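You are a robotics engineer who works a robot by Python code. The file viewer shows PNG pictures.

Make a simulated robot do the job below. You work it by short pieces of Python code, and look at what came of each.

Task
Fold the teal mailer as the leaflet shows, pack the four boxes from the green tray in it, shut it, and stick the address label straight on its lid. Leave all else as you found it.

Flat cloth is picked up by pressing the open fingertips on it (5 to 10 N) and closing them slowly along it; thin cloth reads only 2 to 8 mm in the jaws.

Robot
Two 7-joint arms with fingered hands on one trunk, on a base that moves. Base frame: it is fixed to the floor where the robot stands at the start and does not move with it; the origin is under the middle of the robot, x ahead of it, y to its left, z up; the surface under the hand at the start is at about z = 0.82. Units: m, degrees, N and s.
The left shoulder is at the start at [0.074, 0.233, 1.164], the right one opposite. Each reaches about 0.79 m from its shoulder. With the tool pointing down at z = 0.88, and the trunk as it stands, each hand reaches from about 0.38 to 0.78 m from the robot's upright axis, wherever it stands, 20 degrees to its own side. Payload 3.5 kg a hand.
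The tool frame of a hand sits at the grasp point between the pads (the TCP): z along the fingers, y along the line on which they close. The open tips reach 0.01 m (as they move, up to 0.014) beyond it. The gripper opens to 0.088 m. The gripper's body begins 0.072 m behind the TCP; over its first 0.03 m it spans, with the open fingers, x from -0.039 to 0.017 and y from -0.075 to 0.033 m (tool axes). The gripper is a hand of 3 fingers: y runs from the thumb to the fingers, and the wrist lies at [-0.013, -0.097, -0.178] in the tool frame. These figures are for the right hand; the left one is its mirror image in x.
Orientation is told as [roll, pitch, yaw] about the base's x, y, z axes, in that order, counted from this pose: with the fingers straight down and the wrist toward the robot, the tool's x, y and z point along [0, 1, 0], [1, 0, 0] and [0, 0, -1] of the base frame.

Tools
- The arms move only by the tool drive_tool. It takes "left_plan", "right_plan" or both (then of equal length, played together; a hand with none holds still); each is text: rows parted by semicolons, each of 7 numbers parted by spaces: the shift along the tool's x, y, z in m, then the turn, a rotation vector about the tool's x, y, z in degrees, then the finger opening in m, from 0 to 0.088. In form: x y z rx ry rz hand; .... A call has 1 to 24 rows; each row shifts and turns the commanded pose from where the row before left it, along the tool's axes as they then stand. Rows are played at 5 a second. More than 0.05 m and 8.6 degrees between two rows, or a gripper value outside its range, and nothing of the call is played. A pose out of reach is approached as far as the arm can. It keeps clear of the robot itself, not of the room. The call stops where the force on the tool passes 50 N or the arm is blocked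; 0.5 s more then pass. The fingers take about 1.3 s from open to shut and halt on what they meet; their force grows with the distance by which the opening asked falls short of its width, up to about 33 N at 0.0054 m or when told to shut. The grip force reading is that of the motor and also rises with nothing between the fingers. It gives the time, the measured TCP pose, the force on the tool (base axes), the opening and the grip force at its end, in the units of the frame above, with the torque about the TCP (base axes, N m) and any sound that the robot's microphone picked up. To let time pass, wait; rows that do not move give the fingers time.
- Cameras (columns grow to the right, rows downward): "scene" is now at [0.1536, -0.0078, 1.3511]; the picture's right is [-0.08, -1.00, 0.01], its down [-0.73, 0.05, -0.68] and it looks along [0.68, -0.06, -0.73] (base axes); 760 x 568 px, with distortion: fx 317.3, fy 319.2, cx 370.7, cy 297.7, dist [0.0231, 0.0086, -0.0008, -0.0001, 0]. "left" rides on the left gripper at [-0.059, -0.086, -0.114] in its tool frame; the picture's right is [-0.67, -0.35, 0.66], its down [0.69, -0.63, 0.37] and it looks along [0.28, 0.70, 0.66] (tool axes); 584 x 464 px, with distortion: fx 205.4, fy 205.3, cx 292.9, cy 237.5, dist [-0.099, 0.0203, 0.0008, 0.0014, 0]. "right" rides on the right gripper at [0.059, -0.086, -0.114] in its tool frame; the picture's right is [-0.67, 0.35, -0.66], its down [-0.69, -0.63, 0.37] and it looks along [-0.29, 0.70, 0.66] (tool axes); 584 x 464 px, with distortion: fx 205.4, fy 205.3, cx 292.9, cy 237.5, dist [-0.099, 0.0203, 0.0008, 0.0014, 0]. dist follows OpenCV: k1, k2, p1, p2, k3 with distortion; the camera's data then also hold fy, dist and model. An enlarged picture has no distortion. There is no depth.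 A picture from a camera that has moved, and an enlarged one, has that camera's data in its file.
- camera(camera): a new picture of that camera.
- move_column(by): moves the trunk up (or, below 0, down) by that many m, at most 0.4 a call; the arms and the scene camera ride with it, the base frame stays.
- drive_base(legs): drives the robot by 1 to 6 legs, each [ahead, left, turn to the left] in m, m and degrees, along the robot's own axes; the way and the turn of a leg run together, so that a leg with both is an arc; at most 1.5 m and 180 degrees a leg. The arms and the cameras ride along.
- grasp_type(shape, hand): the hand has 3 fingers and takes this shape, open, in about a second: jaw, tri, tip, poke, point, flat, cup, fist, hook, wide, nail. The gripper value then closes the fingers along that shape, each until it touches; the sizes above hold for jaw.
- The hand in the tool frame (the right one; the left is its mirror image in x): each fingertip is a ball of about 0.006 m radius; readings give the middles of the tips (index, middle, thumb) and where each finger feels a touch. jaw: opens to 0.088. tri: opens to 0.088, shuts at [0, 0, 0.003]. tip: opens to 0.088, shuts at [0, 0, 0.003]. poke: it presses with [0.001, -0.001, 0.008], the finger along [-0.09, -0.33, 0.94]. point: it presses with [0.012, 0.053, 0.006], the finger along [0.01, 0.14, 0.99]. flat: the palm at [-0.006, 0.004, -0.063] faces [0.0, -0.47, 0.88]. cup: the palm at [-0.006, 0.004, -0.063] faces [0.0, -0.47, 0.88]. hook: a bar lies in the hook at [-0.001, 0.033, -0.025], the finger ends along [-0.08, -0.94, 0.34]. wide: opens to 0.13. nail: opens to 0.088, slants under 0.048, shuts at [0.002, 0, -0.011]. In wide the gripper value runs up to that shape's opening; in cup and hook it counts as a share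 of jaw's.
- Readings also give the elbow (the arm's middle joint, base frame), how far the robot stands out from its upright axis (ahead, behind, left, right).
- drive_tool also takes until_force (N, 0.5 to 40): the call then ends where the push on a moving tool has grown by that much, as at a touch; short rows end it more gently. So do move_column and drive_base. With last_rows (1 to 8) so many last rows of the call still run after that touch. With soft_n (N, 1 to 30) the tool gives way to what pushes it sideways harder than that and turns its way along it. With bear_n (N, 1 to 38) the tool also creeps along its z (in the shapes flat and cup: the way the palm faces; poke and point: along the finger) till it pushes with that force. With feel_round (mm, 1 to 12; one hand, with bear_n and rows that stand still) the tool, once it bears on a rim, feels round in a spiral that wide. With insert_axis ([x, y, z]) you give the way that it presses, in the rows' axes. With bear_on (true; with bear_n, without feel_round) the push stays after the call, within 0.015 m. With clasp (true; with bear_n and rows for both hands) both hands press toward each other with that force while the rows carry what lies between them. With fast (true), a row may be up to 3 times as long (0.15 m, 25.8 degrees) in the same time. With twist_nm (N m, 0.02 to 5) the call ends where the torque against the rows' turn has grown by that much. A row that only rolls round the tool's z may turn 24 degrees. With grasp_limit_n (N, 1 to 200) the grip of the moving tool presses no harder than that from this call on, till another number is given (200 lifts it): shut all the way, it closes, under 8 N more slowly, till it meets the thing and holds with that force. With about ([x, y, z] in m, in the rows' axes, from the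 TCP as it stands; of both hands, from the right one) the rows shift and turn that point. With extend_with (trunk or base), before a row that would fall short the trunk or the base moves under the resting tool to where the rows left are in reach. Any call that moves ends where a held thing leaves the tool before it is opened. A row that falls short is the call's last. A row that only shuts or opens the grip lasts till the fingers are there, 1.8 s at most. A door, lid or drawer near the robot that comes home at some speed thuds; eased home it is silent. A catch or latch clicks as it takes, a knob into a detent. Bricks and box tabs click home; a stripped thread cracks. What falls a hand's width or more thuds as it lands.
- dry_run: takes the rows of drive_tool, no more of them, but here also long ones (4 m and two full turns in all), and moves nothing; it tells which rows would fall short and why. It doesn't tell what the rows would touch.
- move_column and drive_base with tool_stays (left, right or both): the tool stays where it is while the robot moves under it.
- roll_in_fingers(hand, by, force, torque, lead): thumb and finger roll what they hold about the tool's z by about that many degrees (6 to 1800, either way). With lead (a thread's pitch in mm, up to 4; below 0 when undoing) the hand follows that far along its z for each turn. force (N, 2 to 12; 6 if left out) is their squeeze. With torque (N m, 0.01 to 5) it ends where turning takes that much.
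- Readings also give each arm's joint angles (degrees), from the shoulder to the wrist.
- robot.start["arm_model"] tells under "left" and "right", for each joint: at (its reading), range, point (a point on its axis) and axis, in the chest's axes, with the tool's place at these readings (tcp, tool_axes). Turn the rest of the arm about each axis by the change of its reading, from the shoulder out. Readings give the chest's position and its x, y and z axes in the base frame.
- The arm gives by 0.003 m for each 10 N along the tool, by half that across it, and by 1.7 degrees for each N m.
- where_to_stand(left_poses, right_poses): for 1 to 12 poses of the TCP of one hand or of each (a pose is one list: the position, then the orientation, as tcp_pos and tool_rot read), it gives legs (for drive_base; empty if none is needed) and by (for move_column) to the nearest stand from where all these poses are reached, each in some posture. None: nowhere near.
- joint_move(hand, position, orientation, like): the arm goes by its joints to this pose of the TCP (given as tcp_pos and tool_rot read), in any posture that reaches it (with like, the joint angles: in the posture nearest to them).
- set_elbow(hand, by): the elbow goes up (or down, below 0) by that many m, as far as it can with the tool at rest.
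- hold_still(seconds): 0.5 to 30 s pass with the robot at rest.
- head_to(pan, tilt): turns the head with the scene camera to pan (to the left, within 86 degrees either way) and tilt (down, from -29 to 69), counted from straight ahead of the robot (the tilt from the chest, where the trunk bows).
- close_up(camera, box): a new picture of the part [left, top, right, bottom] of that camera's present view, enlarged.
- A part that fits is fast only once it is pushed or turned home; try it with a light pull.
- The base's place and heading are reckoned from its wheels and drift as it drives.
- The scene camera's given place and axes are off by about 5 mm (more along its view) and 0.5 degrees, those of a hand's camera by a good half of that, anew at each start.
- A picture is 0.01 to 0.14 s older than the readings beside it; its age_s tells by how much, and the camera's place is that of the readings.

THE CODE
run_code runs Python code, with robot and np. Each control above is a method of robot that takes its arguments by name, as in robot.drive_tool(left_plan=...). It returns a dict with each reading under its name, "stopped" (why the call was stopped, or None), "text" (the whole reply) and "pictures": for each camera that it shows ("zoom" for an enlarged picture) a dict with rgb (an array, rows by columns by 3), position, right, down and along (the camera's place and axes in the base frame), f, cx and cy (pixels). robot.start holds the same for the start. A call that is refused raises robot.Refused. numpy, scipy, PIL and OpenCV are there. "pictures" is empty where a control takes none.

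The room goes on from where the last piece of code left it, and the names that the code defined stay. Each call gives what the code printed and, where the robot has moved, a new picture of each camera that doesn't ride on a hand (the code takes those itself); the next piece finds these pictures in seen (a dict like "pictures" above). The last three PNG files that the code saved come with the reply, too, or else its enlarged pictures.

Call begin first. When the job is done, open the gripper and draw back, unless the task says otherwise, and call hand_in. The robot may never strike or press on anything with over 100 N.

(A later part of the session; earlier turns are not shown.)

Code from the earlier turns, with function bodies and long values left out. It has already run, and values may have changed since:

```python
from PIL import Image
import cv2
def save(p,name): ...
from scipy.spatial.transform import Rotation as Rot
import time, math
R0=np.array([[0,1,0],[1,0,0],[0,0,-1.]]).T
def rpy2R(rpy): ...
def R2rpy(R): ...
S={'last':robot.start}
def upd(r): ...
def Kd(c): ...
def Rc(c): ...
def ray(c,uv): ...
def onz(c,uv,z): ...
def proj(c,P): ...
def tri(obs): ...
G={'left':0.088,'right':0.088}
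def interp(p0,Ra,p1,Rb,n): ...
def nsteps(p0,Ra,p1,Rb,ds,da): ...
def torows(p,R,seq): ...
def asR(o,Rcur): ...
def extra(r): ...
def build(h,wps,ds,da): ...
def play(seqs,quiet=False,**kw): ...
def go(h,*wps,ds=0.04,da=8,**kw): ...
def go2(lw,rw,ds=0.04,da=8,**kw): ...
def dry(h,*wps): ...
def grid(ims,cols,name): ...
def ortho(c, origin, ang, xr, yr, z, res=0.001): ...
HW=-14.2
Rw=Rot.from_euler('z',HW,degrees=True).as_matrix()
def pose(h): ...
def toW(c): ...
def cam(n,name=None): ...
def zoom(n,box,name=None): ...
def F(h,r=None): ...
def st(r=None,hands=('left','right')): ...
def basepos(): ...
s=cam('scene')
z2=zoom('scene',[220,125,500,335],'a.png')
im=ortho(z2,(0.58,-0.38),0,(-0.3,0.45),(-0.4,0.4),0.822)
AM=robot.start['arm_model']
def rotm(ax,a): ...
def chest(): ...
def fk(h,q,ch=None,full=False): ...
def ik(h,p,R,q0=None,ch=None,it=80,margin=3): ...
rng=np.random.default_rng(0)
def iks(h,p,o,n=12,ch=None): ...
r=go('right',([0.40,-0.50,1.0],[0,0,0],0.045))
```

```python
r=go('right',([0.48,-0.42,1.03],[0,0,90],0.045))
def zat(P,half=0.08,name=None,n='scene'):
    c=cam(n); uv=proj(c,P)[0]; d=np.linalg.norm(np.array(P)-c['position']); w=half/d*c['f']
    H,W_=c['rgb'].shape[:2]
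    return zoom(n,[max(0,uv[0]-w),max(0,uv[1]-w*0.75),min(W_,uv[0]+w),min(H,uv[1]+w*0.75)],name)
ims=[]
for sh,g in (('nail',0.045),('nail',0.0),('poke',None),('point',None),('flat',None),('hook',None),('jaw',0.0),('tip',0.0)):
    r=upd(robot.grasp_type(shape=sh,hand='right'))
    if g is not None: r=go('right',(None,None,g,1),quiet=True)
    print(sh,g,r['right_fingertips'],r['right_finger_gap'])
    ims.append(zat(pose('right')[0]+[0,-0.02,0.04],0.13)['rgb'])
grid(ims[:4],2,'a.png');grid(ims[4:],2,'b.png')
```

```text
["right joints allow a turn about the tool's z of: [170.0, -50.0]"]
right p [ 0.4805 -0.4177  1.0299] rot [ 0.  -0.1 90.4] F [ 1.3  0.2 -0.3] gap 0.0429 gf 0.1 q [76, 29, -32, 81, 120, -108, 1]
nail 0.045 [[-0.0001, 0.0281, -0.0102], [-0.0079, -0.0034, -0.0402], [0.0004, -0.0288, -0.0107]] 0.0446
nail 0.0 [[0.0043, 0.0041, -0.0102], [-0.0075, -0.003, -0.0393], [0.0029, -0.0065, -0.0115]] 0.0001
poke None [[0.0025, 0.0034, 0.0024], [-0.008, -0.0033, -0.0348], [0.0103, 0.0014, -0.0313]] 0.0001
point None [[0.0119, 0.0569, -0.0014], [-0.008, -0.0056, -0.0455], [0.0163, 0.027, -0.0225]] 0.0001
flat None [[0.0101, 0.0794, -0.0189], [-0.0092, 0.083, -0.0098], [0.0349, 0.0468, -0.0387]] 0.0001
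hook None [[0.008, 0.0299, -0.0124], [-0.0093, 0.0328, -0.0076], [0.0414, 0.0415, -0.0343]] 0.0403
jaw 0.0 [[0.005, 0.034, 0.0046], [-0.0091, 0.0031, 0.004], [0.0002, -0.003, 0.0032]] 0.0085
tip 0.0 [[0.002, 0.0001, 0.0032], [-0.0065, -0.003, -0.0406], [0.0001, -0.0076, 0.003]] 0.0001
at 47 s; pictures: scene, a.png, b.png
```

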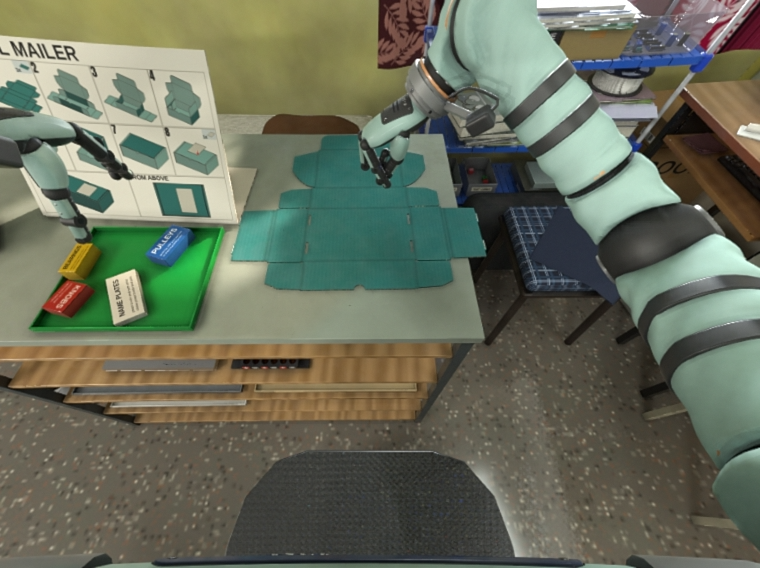

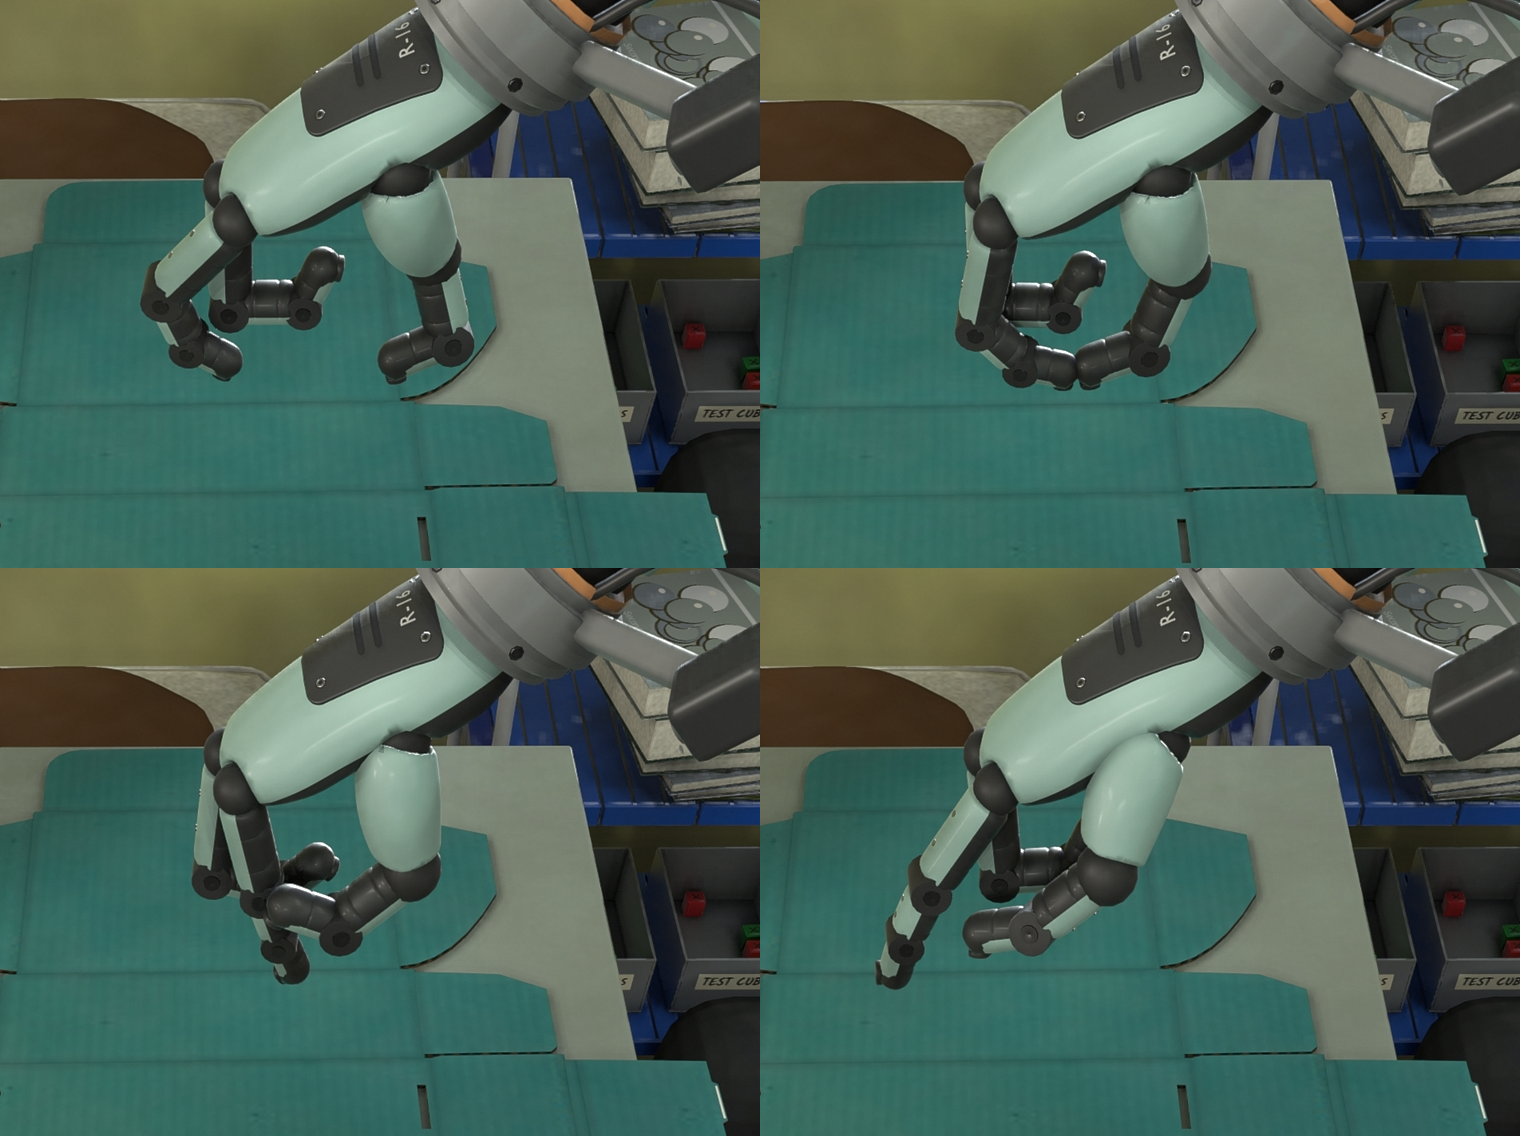

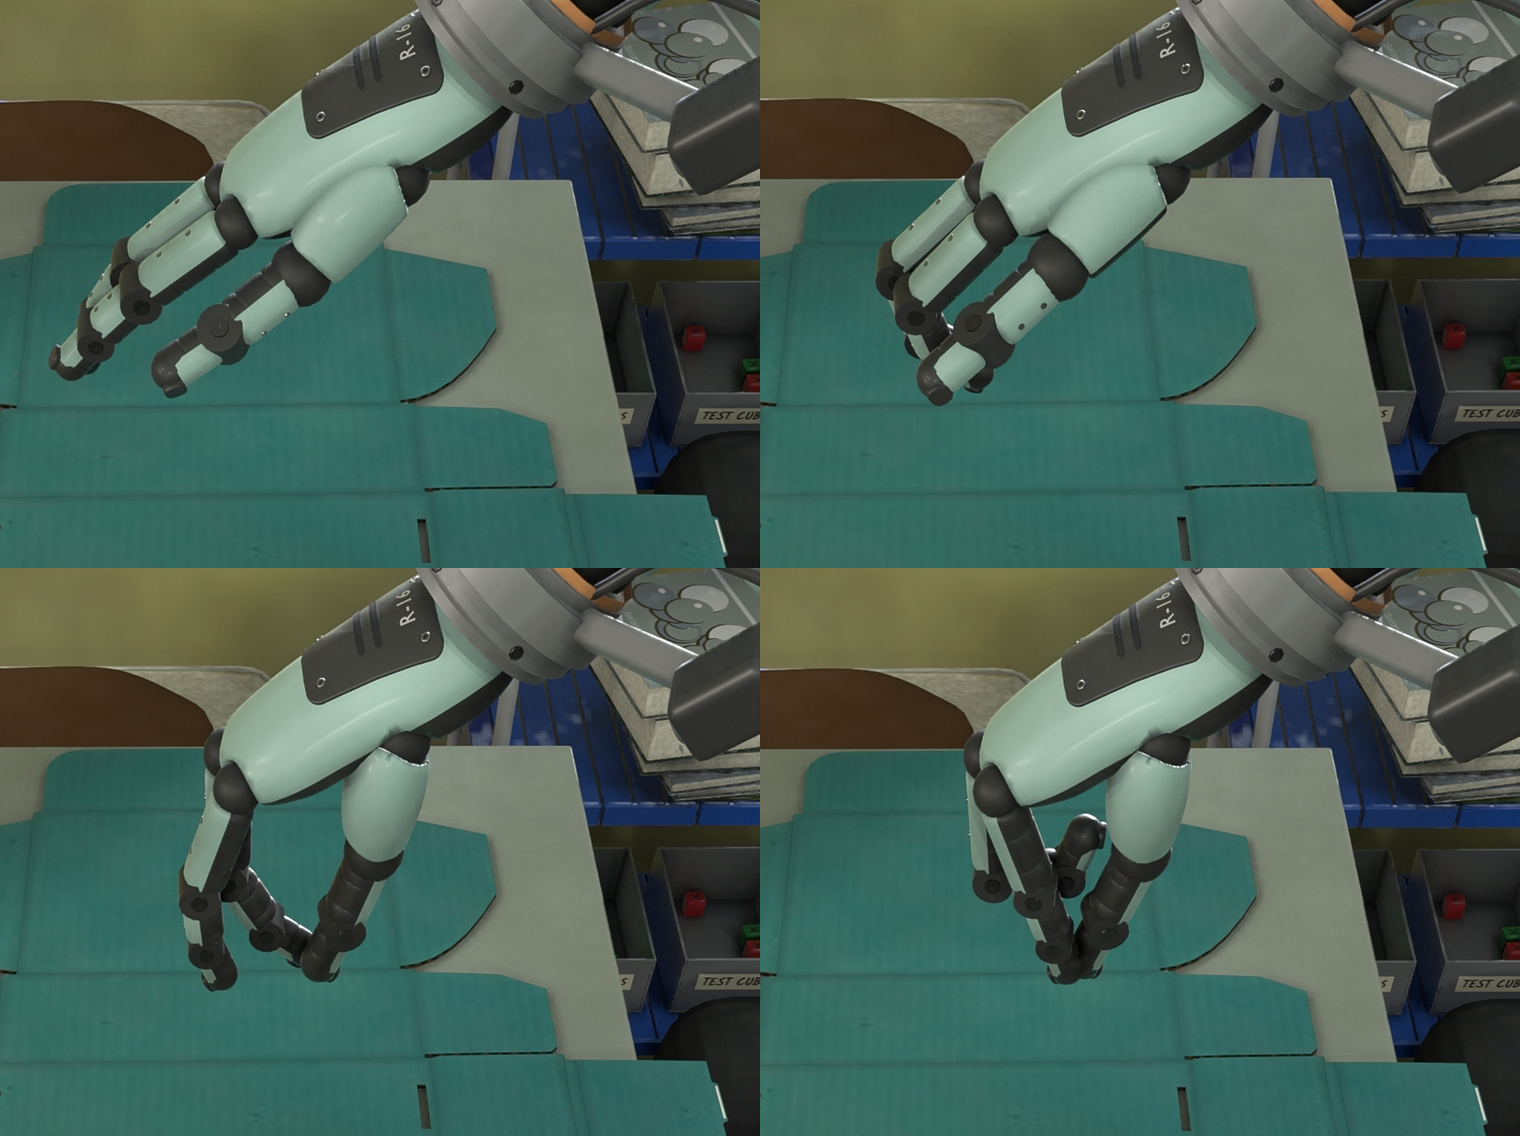

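```python
r=upd(robot.grasp_type(shape='nail',hand='right'))
r=go('right',([0.385,-0.45,0.86],[0,0,45],0.04))
r=go('right',([0.385,-0.45,0.805],None,None,6),until_force=2)
print(r['text'])
cR=cam('right','a.png')
zat([0.44,-0.30,0.82],0.08,'b.png','right')
zat([0.52,-0.15,0.82],0.12,'c.png','right')
```

```text
["right joints allow a turn about the tool's z of: [80.0, -280.0]"]
right p [ 0.3834 -0.4513  0.8625] rot [ 0.4  0.  44.7] F [-0.9  0.5 -0.8] gap 0.0397 gf 0.0 q [42, 35, -41, 120, 67, -94, 51]
['right_touch: [[0.0032, 0.0244, -0.0035], -, -]', "right joints allow a turn about the tool's z of: [80.0, -270.0]", "stopped in row 6 (right hand): the force on the tool changed by as much as was asked; the commanded pose now lies on the row's line, as far along as the tool got"]
STOPPED stopped in row 6 (right hand): the force on the tool changed by as much as was asked; the commanded pose now lies on the row's line, as far along as the tool got
right p [ 0.3873 -0.4492  0.8167] rot [ 0.3  0.1 44.6] F [-0.7  0.1  0.8] gap 0.0407 gf 0.1 q [38, 33, -43, 116, 60, -86, 44]
time: 52.5
left_tcp_pos: [0.3351, -0.1897, 1.0874]
left_tool_rot: [0.0, -0.1, -14.2]
left_ft_force: [-0.3, -0.3, 0.0]
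left_wrist_torque: [0.01, 0.03, 0.01]
left_finger_gap: 0.0876
left_finger_force: 0.1
left_shape: jaw
left_fingertips: [[-0.005, 0.0494, 0.002], [0.0092, 0.0496, 0.003], [-0.0001, -0.0497, 0.0004]]
left_joint angles: [78.6, 105.5, -51.0, 134.5, 107.6, -81.7, 80.5]
left_elbow: [0.0987, 0.0948, 1.2496]
right_tcp_pos: [0.2653, -0.5305, 0.8167]
right_tool_rot: [0.3, 0.1, 30.4]
right_ft_force: [-0.6, 0.3, 0.8]
right_wrist_torque: [0.0, -0.01, -0.02]
right_finger_gap: 0.0407
right_finger_force: 0.1
right_shape: nail
right_fingertips: [[0.0019, 0.0262, -0.0109], [-0.0065, -0.003, -0.0406], [-0.0001, -0.0273, -0.0117]]
right_touch: [[0.0032, 0.0244, -0.0035], -, -]
right_joint angles: [37.5, 33.2, -43.0, 115.5, 59.9, -86.0, 44.1]
right_elbow: [-0.0106, -0.7904, 0.929]
right joints allow a turn about the tool's z of: [80.0, -270.0]
trunk travel left (down, up): [-0.225, 0.229]
robot x, y, heading: [-0.1442, -0.3744, -14.2]
stands out: [0.483, 0.251, 0.593, 0.437]
chest position: [-0.1301, -0.3821, 1.1482]
chest axes: [[0.9597, -0.2424, -0.1422], [0.2448, 0.9696, -0.0008], [0.1381, -0.034, 0.9898]]
head pan, tilt: [0.1, 50.0]
stopped in row 6 (right hand): the force on the tool changed by as much as was asked; the commanded pose now lies on the row's line, as far along as the tool got
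at 52 s; pictures: scene, a.png, b.png, c.png
```

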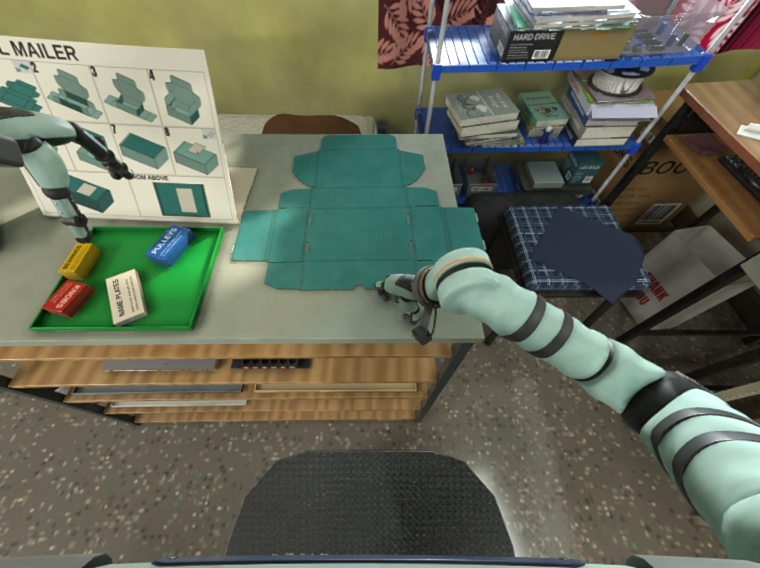

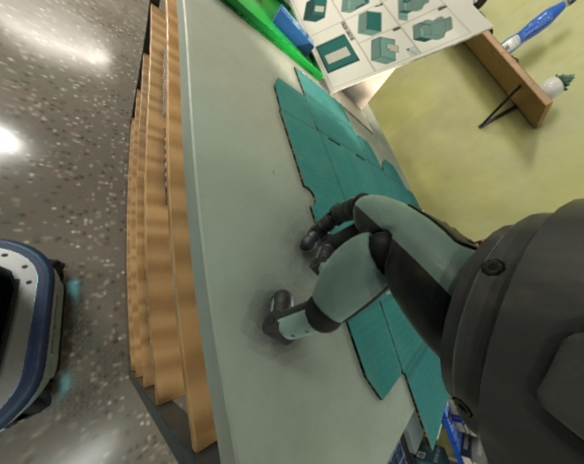

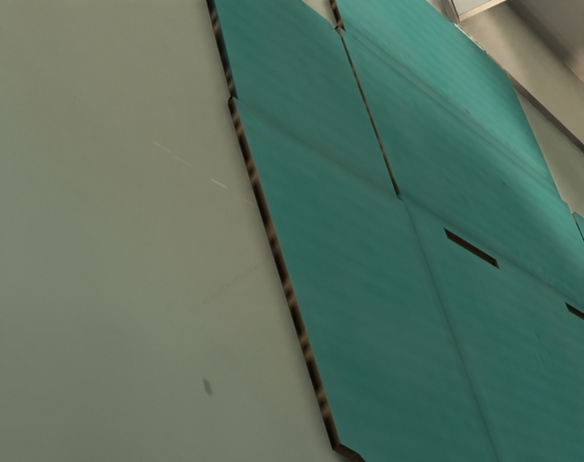

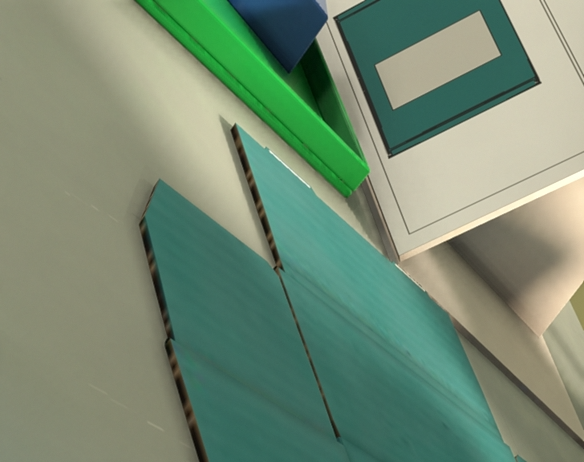

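```python
r=go('right',([0.385,-0.45,0.87],None))
r=upd(robot.grasp_type(shape='jaw',hand='right'));G['right']=0.088
r=go('right',([0.62,-0.376,0.87],[0,0,70],0.088),([0.62,-0.376,0.845],None))
r=go('right',([0.62,-0.376,0.82],None,None,5),until_force=3)
print(r['right_fingertips'])
```

```text
["right joints allow a turn about the tool's z of: [80.0, -280.0]"]
right p [ 0.3842 -0.4488  0.8698] rot [ 0.3  0.1 44.6] F [ 0.3 -0.1  0.3] gap 0.0407 gf 0.0 q [43, 35, -41, 121, 68, -95, 52]
['right hand out of reach, approached as far as the arm can: row 7 (row 7: the arm is stretched; short by 0.015 m and 2.0 degrees)', "right joints allow a turn about the tool's z of: [100.0, 0.0]"]
right p [ 0.6075 -0.3808  0.869 ] rot [-0.2  0.1 68.6] F [-0.3  0.4 -0.7] gap 0.0802 gf 0.1 q [84, 5, -30, 18, 92, -73, -34]
['right hand out of reach, approached as far as the arm can: row 1 (row 1: the arm is stretched; short by 0.008 m and 0.0 degrees)', "right joints allow a turn about the tool's z of: [0.0, 0.0]"]
right p [ 0.6073 -0.3796  0.8656] rot [-0.2  0.1 68.6] F [0.  0.  0.2] gap 0.0802 gf 0.1 q [85, 4, -27, 14, 90, -72, -38]
[[0.0049, 0.0488, 0.0022], [-0.01, 0.0498, 0.0042], [-0.001, -0.0508, 0.0008]]
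at 58 s; pictures: scene
```

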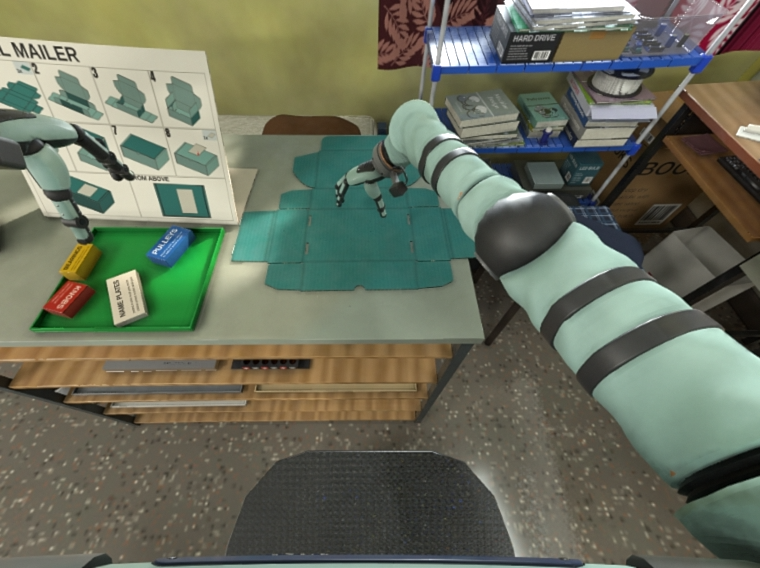

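```python
r=go('right',([0.575,-0.376,0.86],[0,0,45]),([0.575,-0.376,0.842],None))
r=go('right',([0.575,-0.376,0.82],None,None,5),until_force=3)
print(r['right_fingertips'])
```

```text
["right joints allow a turn about the tool's z of: [90.0, -30.0]"]
right p [ 0.5732 -0.3759  0.8422] rot [ 0.   0.2 45. ] F [0.2 0.3 0.3] gap 0.0802 gf 0.0 q [67, 15, -42, 60, 69, -70, 18]
['right_touch: [-, [-0.0053, 0.0525, 0.0102], -]', "right joints allow a turn about the tool's z of: [90.0, -30.0]", "stopped in row 4 (right hand): the force on the tool changed by as much as was asked; the commanded pose now lies on the row's line, as far along as the tool got"]
STOPPED stopped in row 4 (right hand): the force on the tool changed by as much as was asked; the commanded pose now lies on the row's line, as far along as the tool got
right p [ 0.5741 -0.3769  0.833 ] rot [-0.1  0.1 45. ] F [0.3 0.2 0.9] gap 0.0802 gf 0.1 q [67, 14, -42, 58, 68, -68, 17]
[[0.0049, 0.0488, 0.0022], [-0.01, 0.0498, 0.0042], [-0.001, -0.0508, 0.0008]]
at 64 s; pictures: scene
```

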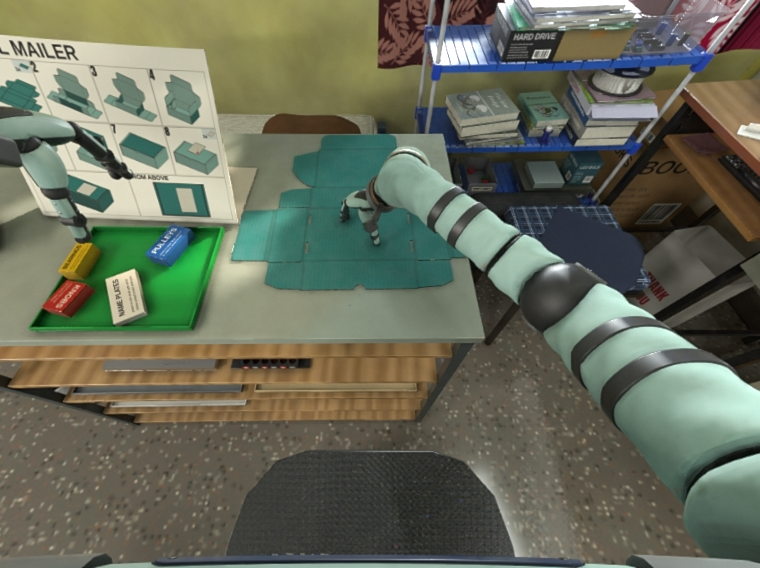

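```python
def Rt(R,x=0,y=0,z=0): return R@Rot.from_rotvec([x,y,z],degrees=True).as_matrix()
p,R=pose('right')
r=go('right',(p,Rt(R,x=-2),None,1),(None,None,None,3),bear_n=5)
p,R=pose('right')
r=go('right',(p+[-0.06,-0.035,0],None),ds=0.008,bear_n=5)
```

```text
['left_mean force: [-0.16, -0.05, 0.03]', 'right_mean force: [-0.15, -0.12, 2.69]', 'right_touch: [-, [-0.0078, 0.053, 0.0097], [-0.001, -0.0512, 0.0067]]', "right joints allow a turn about the tool's z of: [90.0, -30.0]"]
right p [ 0.5748 -0.3786  0.8318] rot [-0.1 -1.9 45. ] F [-0.2 -1.   5.2] gap 0.0802 gf 0.1 q [65, 15, -42, 60, 67, -66, 16]
['right_touch: [-, -, [0.004, -0.0482, 0.0078]]', "right joints allow a turn about the tool's z of: [110.0, -80.0]"]
right p [ 0.514  -0.4118  0.8326] rot [ 0.  -1.8 45.1] F [2.3 1.  6.1] gap 0.0757 gf 0.1 q [55, 24, -42, 84, 65, -74, 28]
at 70 s; pictures: scene
```

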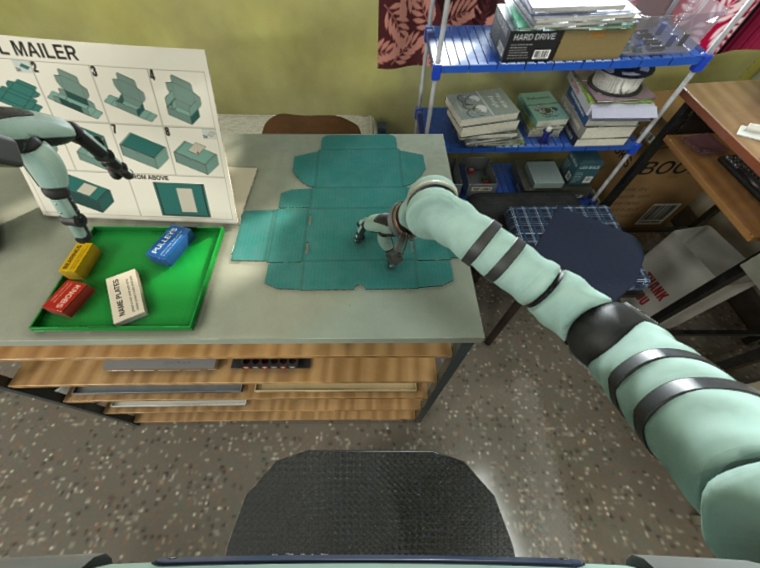

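```python
p,R=pose('right')
r=go('right',(p+[0,0,0.06],None),([0.45,-0.43,1.15],[0,0,80]),quiet=True)
cs=cam('scene')
P=np.array([0.45,-0.41,1.15]); xd=cs['position']-P; xd/=np.linalg.norm(xd)
yd=np.array([0,1.,0]); yd-=xd*(xd@yd); yd/=np.linalg.norm(yd)
Rs=np.array([xd,yd,np.cross(xd,yd)]).T
print(R2rpy(Rs))
r=go('right',(P,Rs))
r=upd(robot.head_to(pan=0,tilt=25))
def profile(h='right',half=0.1,ctr=(0,-0.01,-0.04),res=0.00025):
    p,R=pose(h); C=p+R@np.array(ctr)
    z=zat(C,half*1.15)
    ys=np.arange(half,-half,-res)+ctr[1]; zs=np.arange(-half*0.75,half*0.75,res)+ctr[2]
    Z,Y=np.meshgrid(zs,ys,indexing='ij')
    Pp=p+Y[...,None]*R[:,1]+Z[...,None]*R[:,2]
    uv=proj(z,Pp.reshape(-1,3)).reshape(Z.shape+(2,)).astype(np.float32)
    im=cv2.remap(z['rgb'],uv[...,0],uv[...,1],cv2.INTER_CUBIC)
    for y in np.arange(-0.2,0.2,0.01):
        c=int((ys[0]-y)/res)
        if 0<=c<im.shape[1]:
            im[:,c]=(im[:,c]*0.6+np.array([255,0,0] if abs(y)<1e-6 else [255,255,255])*0.4).astype(np.uint8)
    for zz in np.arange(-0.2,0.2,0.01):
        c=int((zz-zs[0])/res)
        if 0<=c<im.shape[0]:
            im[c]=(im[c]*0.6+np.array([255,0,0] if abs(zz)<1e-6 else [255,255,255])*0.4).astype(np.uint8)
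    return im
ims=[]
for sh,g in (('jaw',0.088),('jaw',0.0),('nail',0.045),('flat',None),('point',None),('poke',None)):
    r=upd(robot.grasp_type(shape=sh,hand='right'))
    if g is not None: r=go('right',(None,None,g,1),quiet=True)
    print(sh,g,r['right_fingertips'],r['right_finger_gap'])
    ims.append(profile())
    if sh=='nail': Image.fromarray(profile(half=0.05,ctr=(0,0,-0.015),res=0.0001)).save('c.png')
grid(ims[:4],2,'a.png');grid(ims[4:],2,'b.png')
```

```text
[27.6238  0.5834 88.8853]
["right joints allow a turn about the tool's z of: [120.0, 0.0]"]
right p [ 0.45   -0.4086  1.1524] rot [27.5  0.6 89.2] F [ 1.2 -0.3 -0.4] gap 0.081 gf 0.1 q [97, 29, -42, 55, 162, -126, 22]
jaw 0.088 [[0.0049, 0.0488, 0.0022], [-0.0093, 0.0499, 0.0027], [-0.0001, -0.0494, 0.0009]] 0.081
jaw 0.0 [[0.0052, 0.0024, 0.0025], [-0.0084, 0.001, 0.0018], [-0.0011, -0.0033, 0.0025]] 0.0004
nail 0.045 [[0.0004, 0.0287, -0.0102], [-0.0071, -0.0031, -0.0391], [0.0017, -0.0289, -0.0105]] 0.0443
flat None [[0.0083, 0.0779, -0.0188], [-0.0086, 0.0859, -0.0124], [0.0413, 0.0435, -0.0389]] 0.0807
point None [[0.0112, 0.0541, -0.0009], [-0.0077, -0.0064, -0.0436], [0.0158, 0.0278, -0.0233]] 0.0
poke None [[0.0003, 0.0047, 0.0033], [-0.0084, -0.0023, -0.0338], [0.0102, 0.0026, -0.0326]] 0.0
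at 95 s; pictures: scene, c.png, a.png, b.png
```

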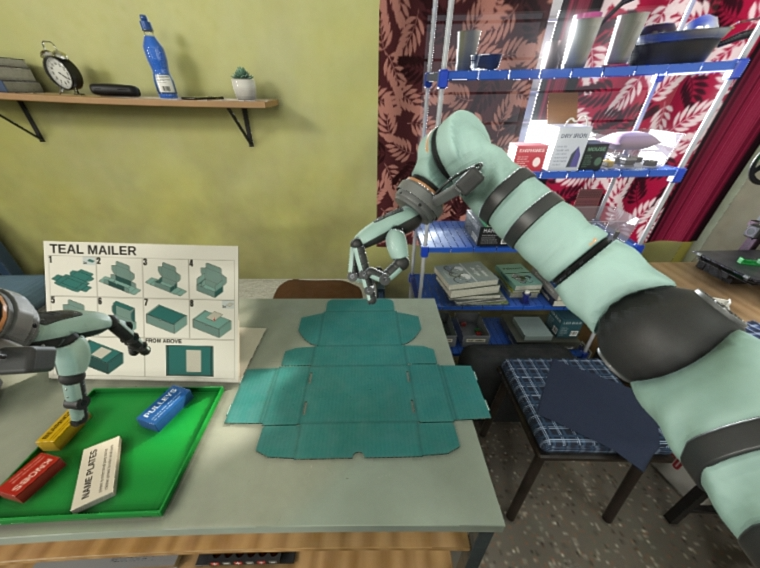

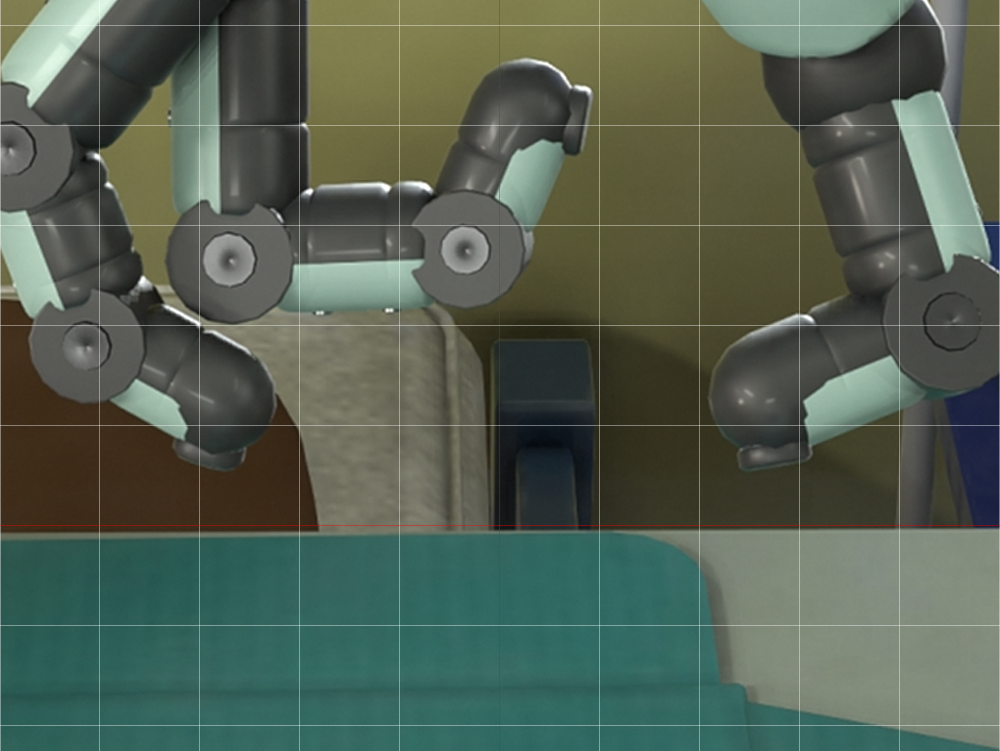

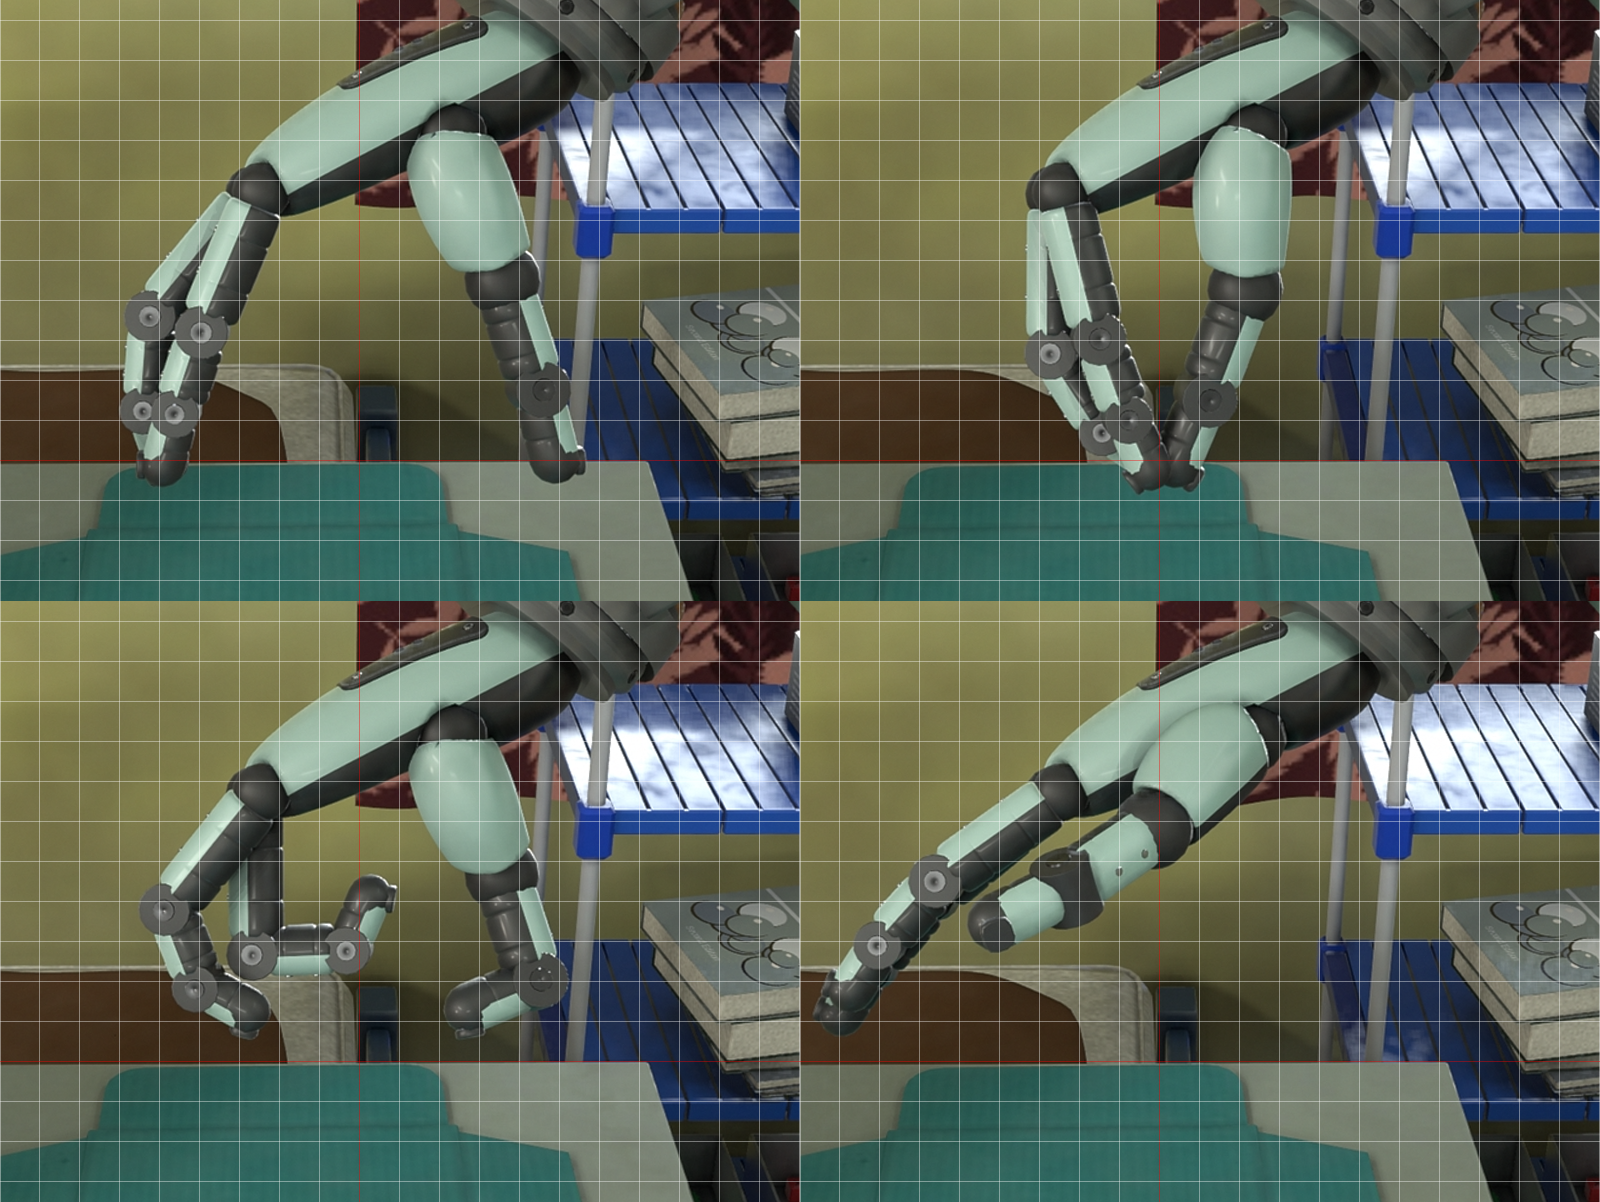

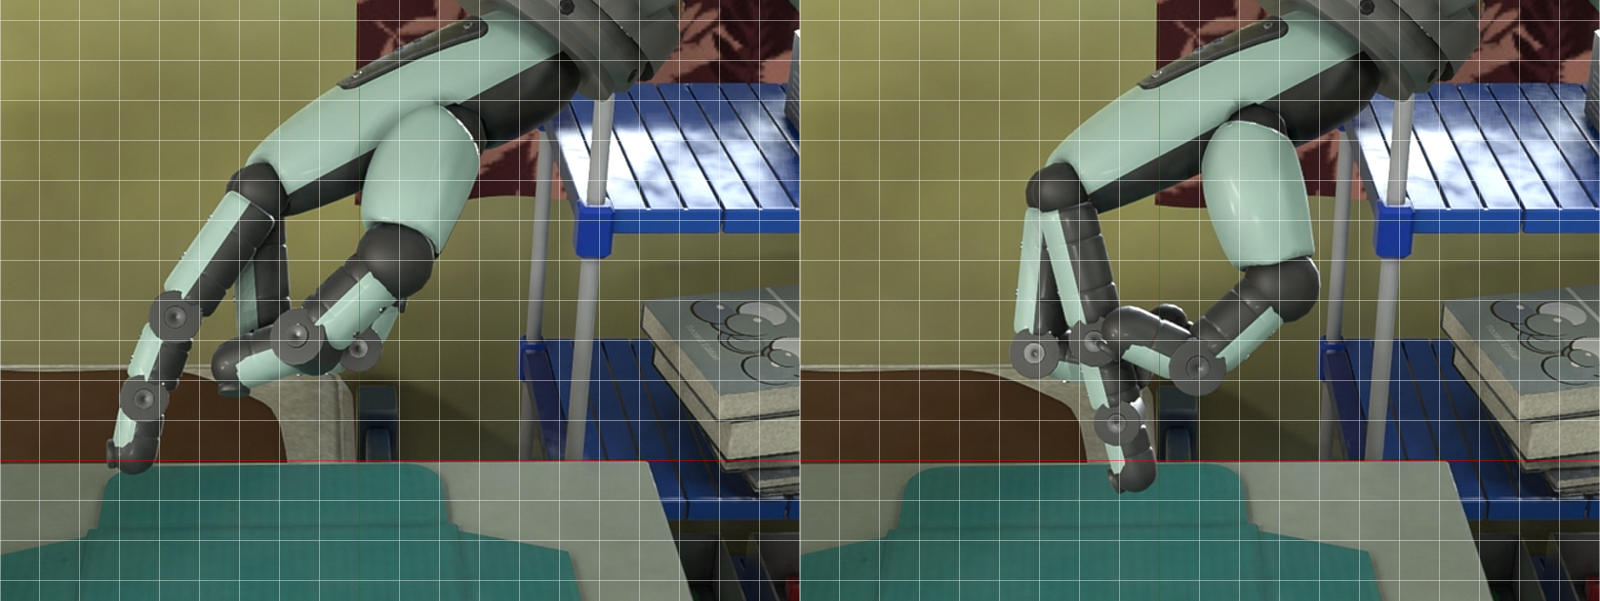

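```python
# hand skeletons (right hand, tool frame): list of chains of (x,y,z,r)
def chain(x,pts,r=0.0062): return [(x,y,z,r) for y,z in pts]
KN=(0.027,-0.068)
def jawsk(g):
    t=g/0.088
    L=lambda a,b:tuple(np.array(a)*(1-t)+np.array(b)*t)
    return [chain(0.005,[KN,L((0.015,-0.031),(0.040,-0.032)),L((0.008,-0.011),(0.0465,-0.012)),L((0.006,0.003),(0.049,0.002))]),
            chain(-0.009,[KN,L((0.028,-0.027),(0.053,-0.036)),L((0.0145,-0.007),(0.0545,-0.0125)),L((0.006,0.003),(0.05,0.003))]),
            [(0,-0.023,-0.083,0.013),(0,*L((-0.021,-0.05),(-0.034,-0.05)),0.012),(0,*L((-0.013,-0.015),(-0.046,-0.018)),0.007),(0,*L((-0.007,0.003),(-0.05,0.001)),0.0062)]]
SK={'point':[chain(0.009,[KN,(0.046,-0.036),(0.054,-0.0155)])+[(0.0115,0.055,-0.001,0.0062)],chain(-0.008,[KN,(0.025,-0.028),(0,-0.028),(-0.006,-0.044)]),
             [(0,-0.023,-0.083,0.013),(0.012,-0.009,-0.051,0.012),(0.015,0.016,-0.0315,0.007),(0.016,0.028,-0.023,0.007)]],
    'poke':[chain(0.003,[KN,(0.017,-0.03),(0.011,-0.0095),(0.004,0.003)]),chain(-0.008,[KN,(0.032,-0.027),(0.008,-0.025),(-0.003,-0.034)]),
             [(0,-0.023,-0.083,0.013),(0.005,-0.031,-0.043,0.011),(0.008,-0.009,-0.023,0.007),(0.01,0.002,-0.032,0.007)]],
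    'flat':[chain(0.008,[KN,(0.0565,-0.045),(0.071,-0.029),(0.078,-0.019)]),chain(-0.009,[KN,(0.058,-0.043),(0.076,-0.025),(0.085,-0.012)]),
             [(0,-0.023,-0.083,0.013),(0.022,0.0,-0.062,0.012),(0.033,0.023,-0.05,0.007),(0.04,0.044,-0.039,0.0065)]]}
BODY=[[(0.006,0.02,-0.073,0.011),(0.003,-0.04,-0.106,0.016)],[(-0.012,0.02,-0.073,0.011),(-0.015,-0.04,-0.106,0.016)],
      [(-0.013,-0.062,-0.131,0.033),(-0.013,-0.097,-0.178,0.05)],[(0.02,-0.075,-0.125,0.012),(0.062,-0.091,-0.12,0.022)]]
def spheres(h,p,R,shape,g=0.0,step=0.004):
    ch=(jawsk(g) if shape=='jaw' else SK[shape])+BODY; out=[];lab=[]
    for i,c in enumerate(ch):
        c=np.array(c,float)
        for a,b in zip(c[:-1],c[1:]):
            n=max(2,int(np.linalg.norm(a[:3]-b[:3])/step)); out+=list(np.linspace(a,b,n)); lab+=[i]*n
    out=np.array(out)
    if h=='left': out[:,0]*=-1
    return np.c_[p+out[:,:3]@R.T,out[:,3]],np.array(lab)
NAMES=['index','middle','thumb','palm','palm','wrist','camera']
TIP={'point':np.array([0.0115,0.055,-0.001]),'poke':np.array([0.001,0.004,0.003]),'flat':np.array([-0.009,0.085,-0.012])}
def tipoff(h,shape):
    t=TIP[shape].copy()
    if h=='left': t[0]*=-1
    return t
def tcpfor(h,tip,o,off):
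    R=asR(o,None); return np.array(tip,float)-R@np.array(off,float),R
def tips(h):
    p,R=pose(h); return p+np.array(S['last'][h+'_fingertips'])@R.T
def Rypr(yaw,pitch=0,roll=0):
    # yaw about vertical; pitch>0 swings the fingers forward (toward tool +y); roll about the hand's forward axis (>0: fingers swing to the hand's left)
    return Rot.from_euler('z',yaw,degrees=True).as_matrix()@Rot.from_euler('x',roll,degrees=True).as_matrix()@Rot.from_euler('y',-pitch,degrees=True).as_matrix()@R0
def check(h,p,R,q0=None,ch=None):
    q,e,pts=ik(h,np.array(p,float),R,q0,ch)
    m=AM[h]['rg']; mg=np.minimum(q-m[:,0],m[:,1]-q)
    return 'err %.4f q %s minmargin %.0f elbow %s wrist %s'%(e,np.round(q).astype(int).tolist(),mg.min(),np.round(pts[3],2),np.round(pts[5],2))
r=go('right',([0.45,-0.55,1.0],[0,0,40]),quiet=True)
r=upd(robot.grasp_type(shape='point',hand='right'));r=upd(robot.grasp_type(shape='point',hand='left'))
r=upd(robot.head_to(pan=0,tilt=50))
for y in (0,20,40):
    print('R',y,check('right',*tcpfor('right',[0.667,-0.568,0.827],Rypr(y,10),tipoff('right','point'))))
    print('L',y,check('left',*tcpfor('left',[0.66,-0.178,0.827],Rypr(-y,10),tipoff('left','point'))))
print(r['left_fingertips'],r['right_fingertips'])
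def topview(name,ctr=(0.55,-0.42),z=0.823,half=0.3,res=0.0007,step=0.05,box=None):
    c=cam('scene')
    cs_=proj(c,[[ctr[0]+a*half,ctr[1]+b*half,z] for a in(-1,1) for b in(-1,1)])
    zc=zoom('scene',[max(0,cs_[:,0].min()),max(0,cs_[:,1].min()),min(760,cs_[:,0].max()),min(568,cs_[:,1].max())])
    im=ortho(zc,ctr,0,(-half,half),(-half,half),z,res).copy()
    for u in np.arange(np.ceil((ctr[0]-half)/step)*step,ctr[0]+half,step):
        k=int(round((ctr[0]+half-u)/res))
        if 0<=k<im.shape[0]: im[k]=im[k]*0.7+76; cv2.putText(im,'%.2f'%u,(2,k-2),0,0.4,(255,255,0),1)
    for v in np.arange(np.ceil((ctr[1]-half)/step)*step,ctr[1]+half,step):
        k=int(round((ctr[1]+half-v)/res))
        if 0<=k<im.shape[1]: im[:,k]=im[:,k]*0.7+76; cv2.putText(im,'%.2f'%v,(k+2,12),0,0.4,(255,255,0),1)
    Image.fromarray(im).save(name); return zc
topview('a.png',(0.62,-0.38));
```

```text
R 0 err 0.0000 q [52, 32, -38, 75, 37, -67, 63] minmargin 55 elbow [ 0.24 -0.74  0.97] wrist [ 0.49 -0.59  0.97]
L 0 err 0.0000 q [63, 50, -66, 78, 46, -53, 77] minmargin 66 elbow [0.25 0.   1.05] wrist [ 0.48 -0.15  0.97]
R 20 err 0.0000 q [51, 34, -32, 69, 57, -54, 23] minmargin 57 elbow [ 0.24 -0.76  0.98] wrist [ 0.51 -0.65  0.97]
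L 20 err 0.0002 q [64, 53, -68, 70, 71, -31, 29] minmargin 68 elbow [0.25 0.02 1.07] wrist [ 0.5  -0.09  0.97]
R 40 err 0.0002 q [56, 32, -26, 50, 88, -57, -23] minmargin 48 elbow [ 0.26 -0.74  1.  ] wrist [ 0.54 -0.7   0.97]
L 40 err 0.0000 q [63, 46, -55, 49, 119, -45, -35] minmargin 45 elbow [ 0.26 -0.01  1.05] wrist [ 0.54 -0.04  0.97]
[[-0.0106, 0.0488, 0.0023], [0.0082, -0.0067, -0.0476], [-0.0151, 0.0255, -0.0215]] [[0.0107, 0.0487, 0.002], [-0.0078, -0.0062, -0.0475], [0.0145, 0.026, -0.0234]]
at 101 s; pictures: scene, a.png
```

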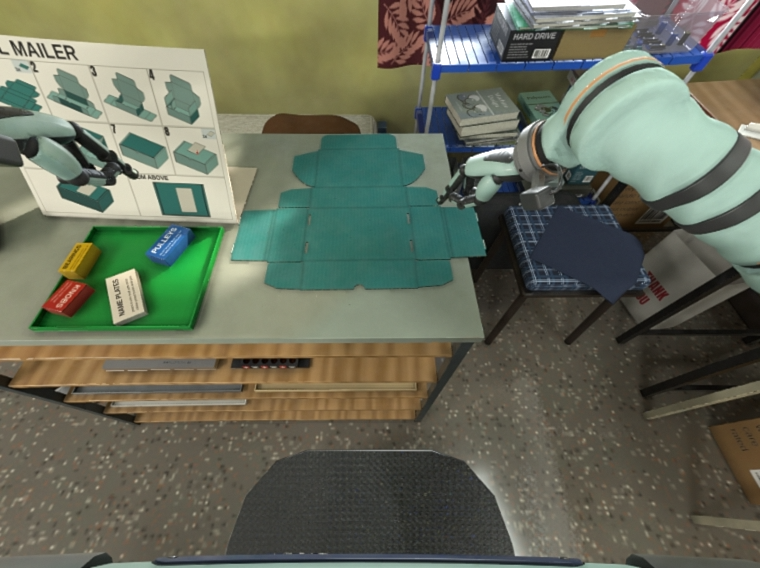

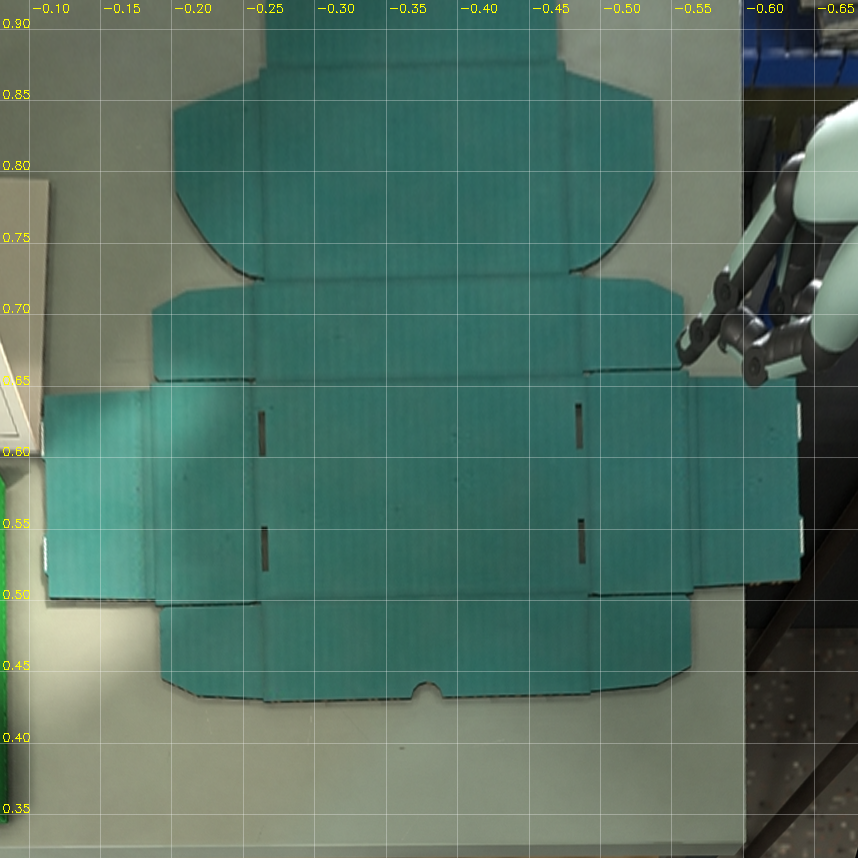

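```python
def idx(h): return np.array(S['last'][h+'_fingertips'][0])
def tw(h,tip,o,off=None,g=None):
    p,R=tcpfor(h,tip,pose(h)[1] if o is None else o,idx(h) if off is None else off); return (p,R,g)
RL=Rypr(-5,5);RR=Rypr(10,5)
r=go2([tw('left',[0.50,-0.20,1.0],RL)],[tw('right',[0.55,-0.57,0.95],RR)],quiet=True)
r=go2([tw('left',[0.60,-0.185,0.90],RL),tw('left',[0.664,-0.173,0.86],RL)],[tw('right',[0.67,-0.571,0.86],RR)])
print(tips('left')[0],tips('right')[0])
zat([0.66,-0.18,0.85],0.1,'a.png');zat([0.66,-0.57,0.85],0.1,'b.png');
```

```text
["left joints allow a turn about the tool's z of: [70.0, -100.0]", "right joints allow a turn about the tool's z of: [90.0, -60.0]"]
left p [ 0.6145 -0.1592  0.8593] rot [ 0.3 -4.8 -5.1] F [1.5 0.4 0.2] gap 0.0 gf 0.1 q [66, 53, -62, 77, 64, -56, 59]
right p [ 0.6255 -0.5893  0.8556] rot [-0.1 -5.1  9.9] F [ 0.6 -0.3 -1. ] gap 0.0 gf 0.0 q [59, 38, -42, 73, 58, -67, 49]
[ 0.6622 -0.1741  0.861 ] [ 0.6716 -0.5704  0.8579]
at 106 s; pictures: scene, a.png, b.png
```

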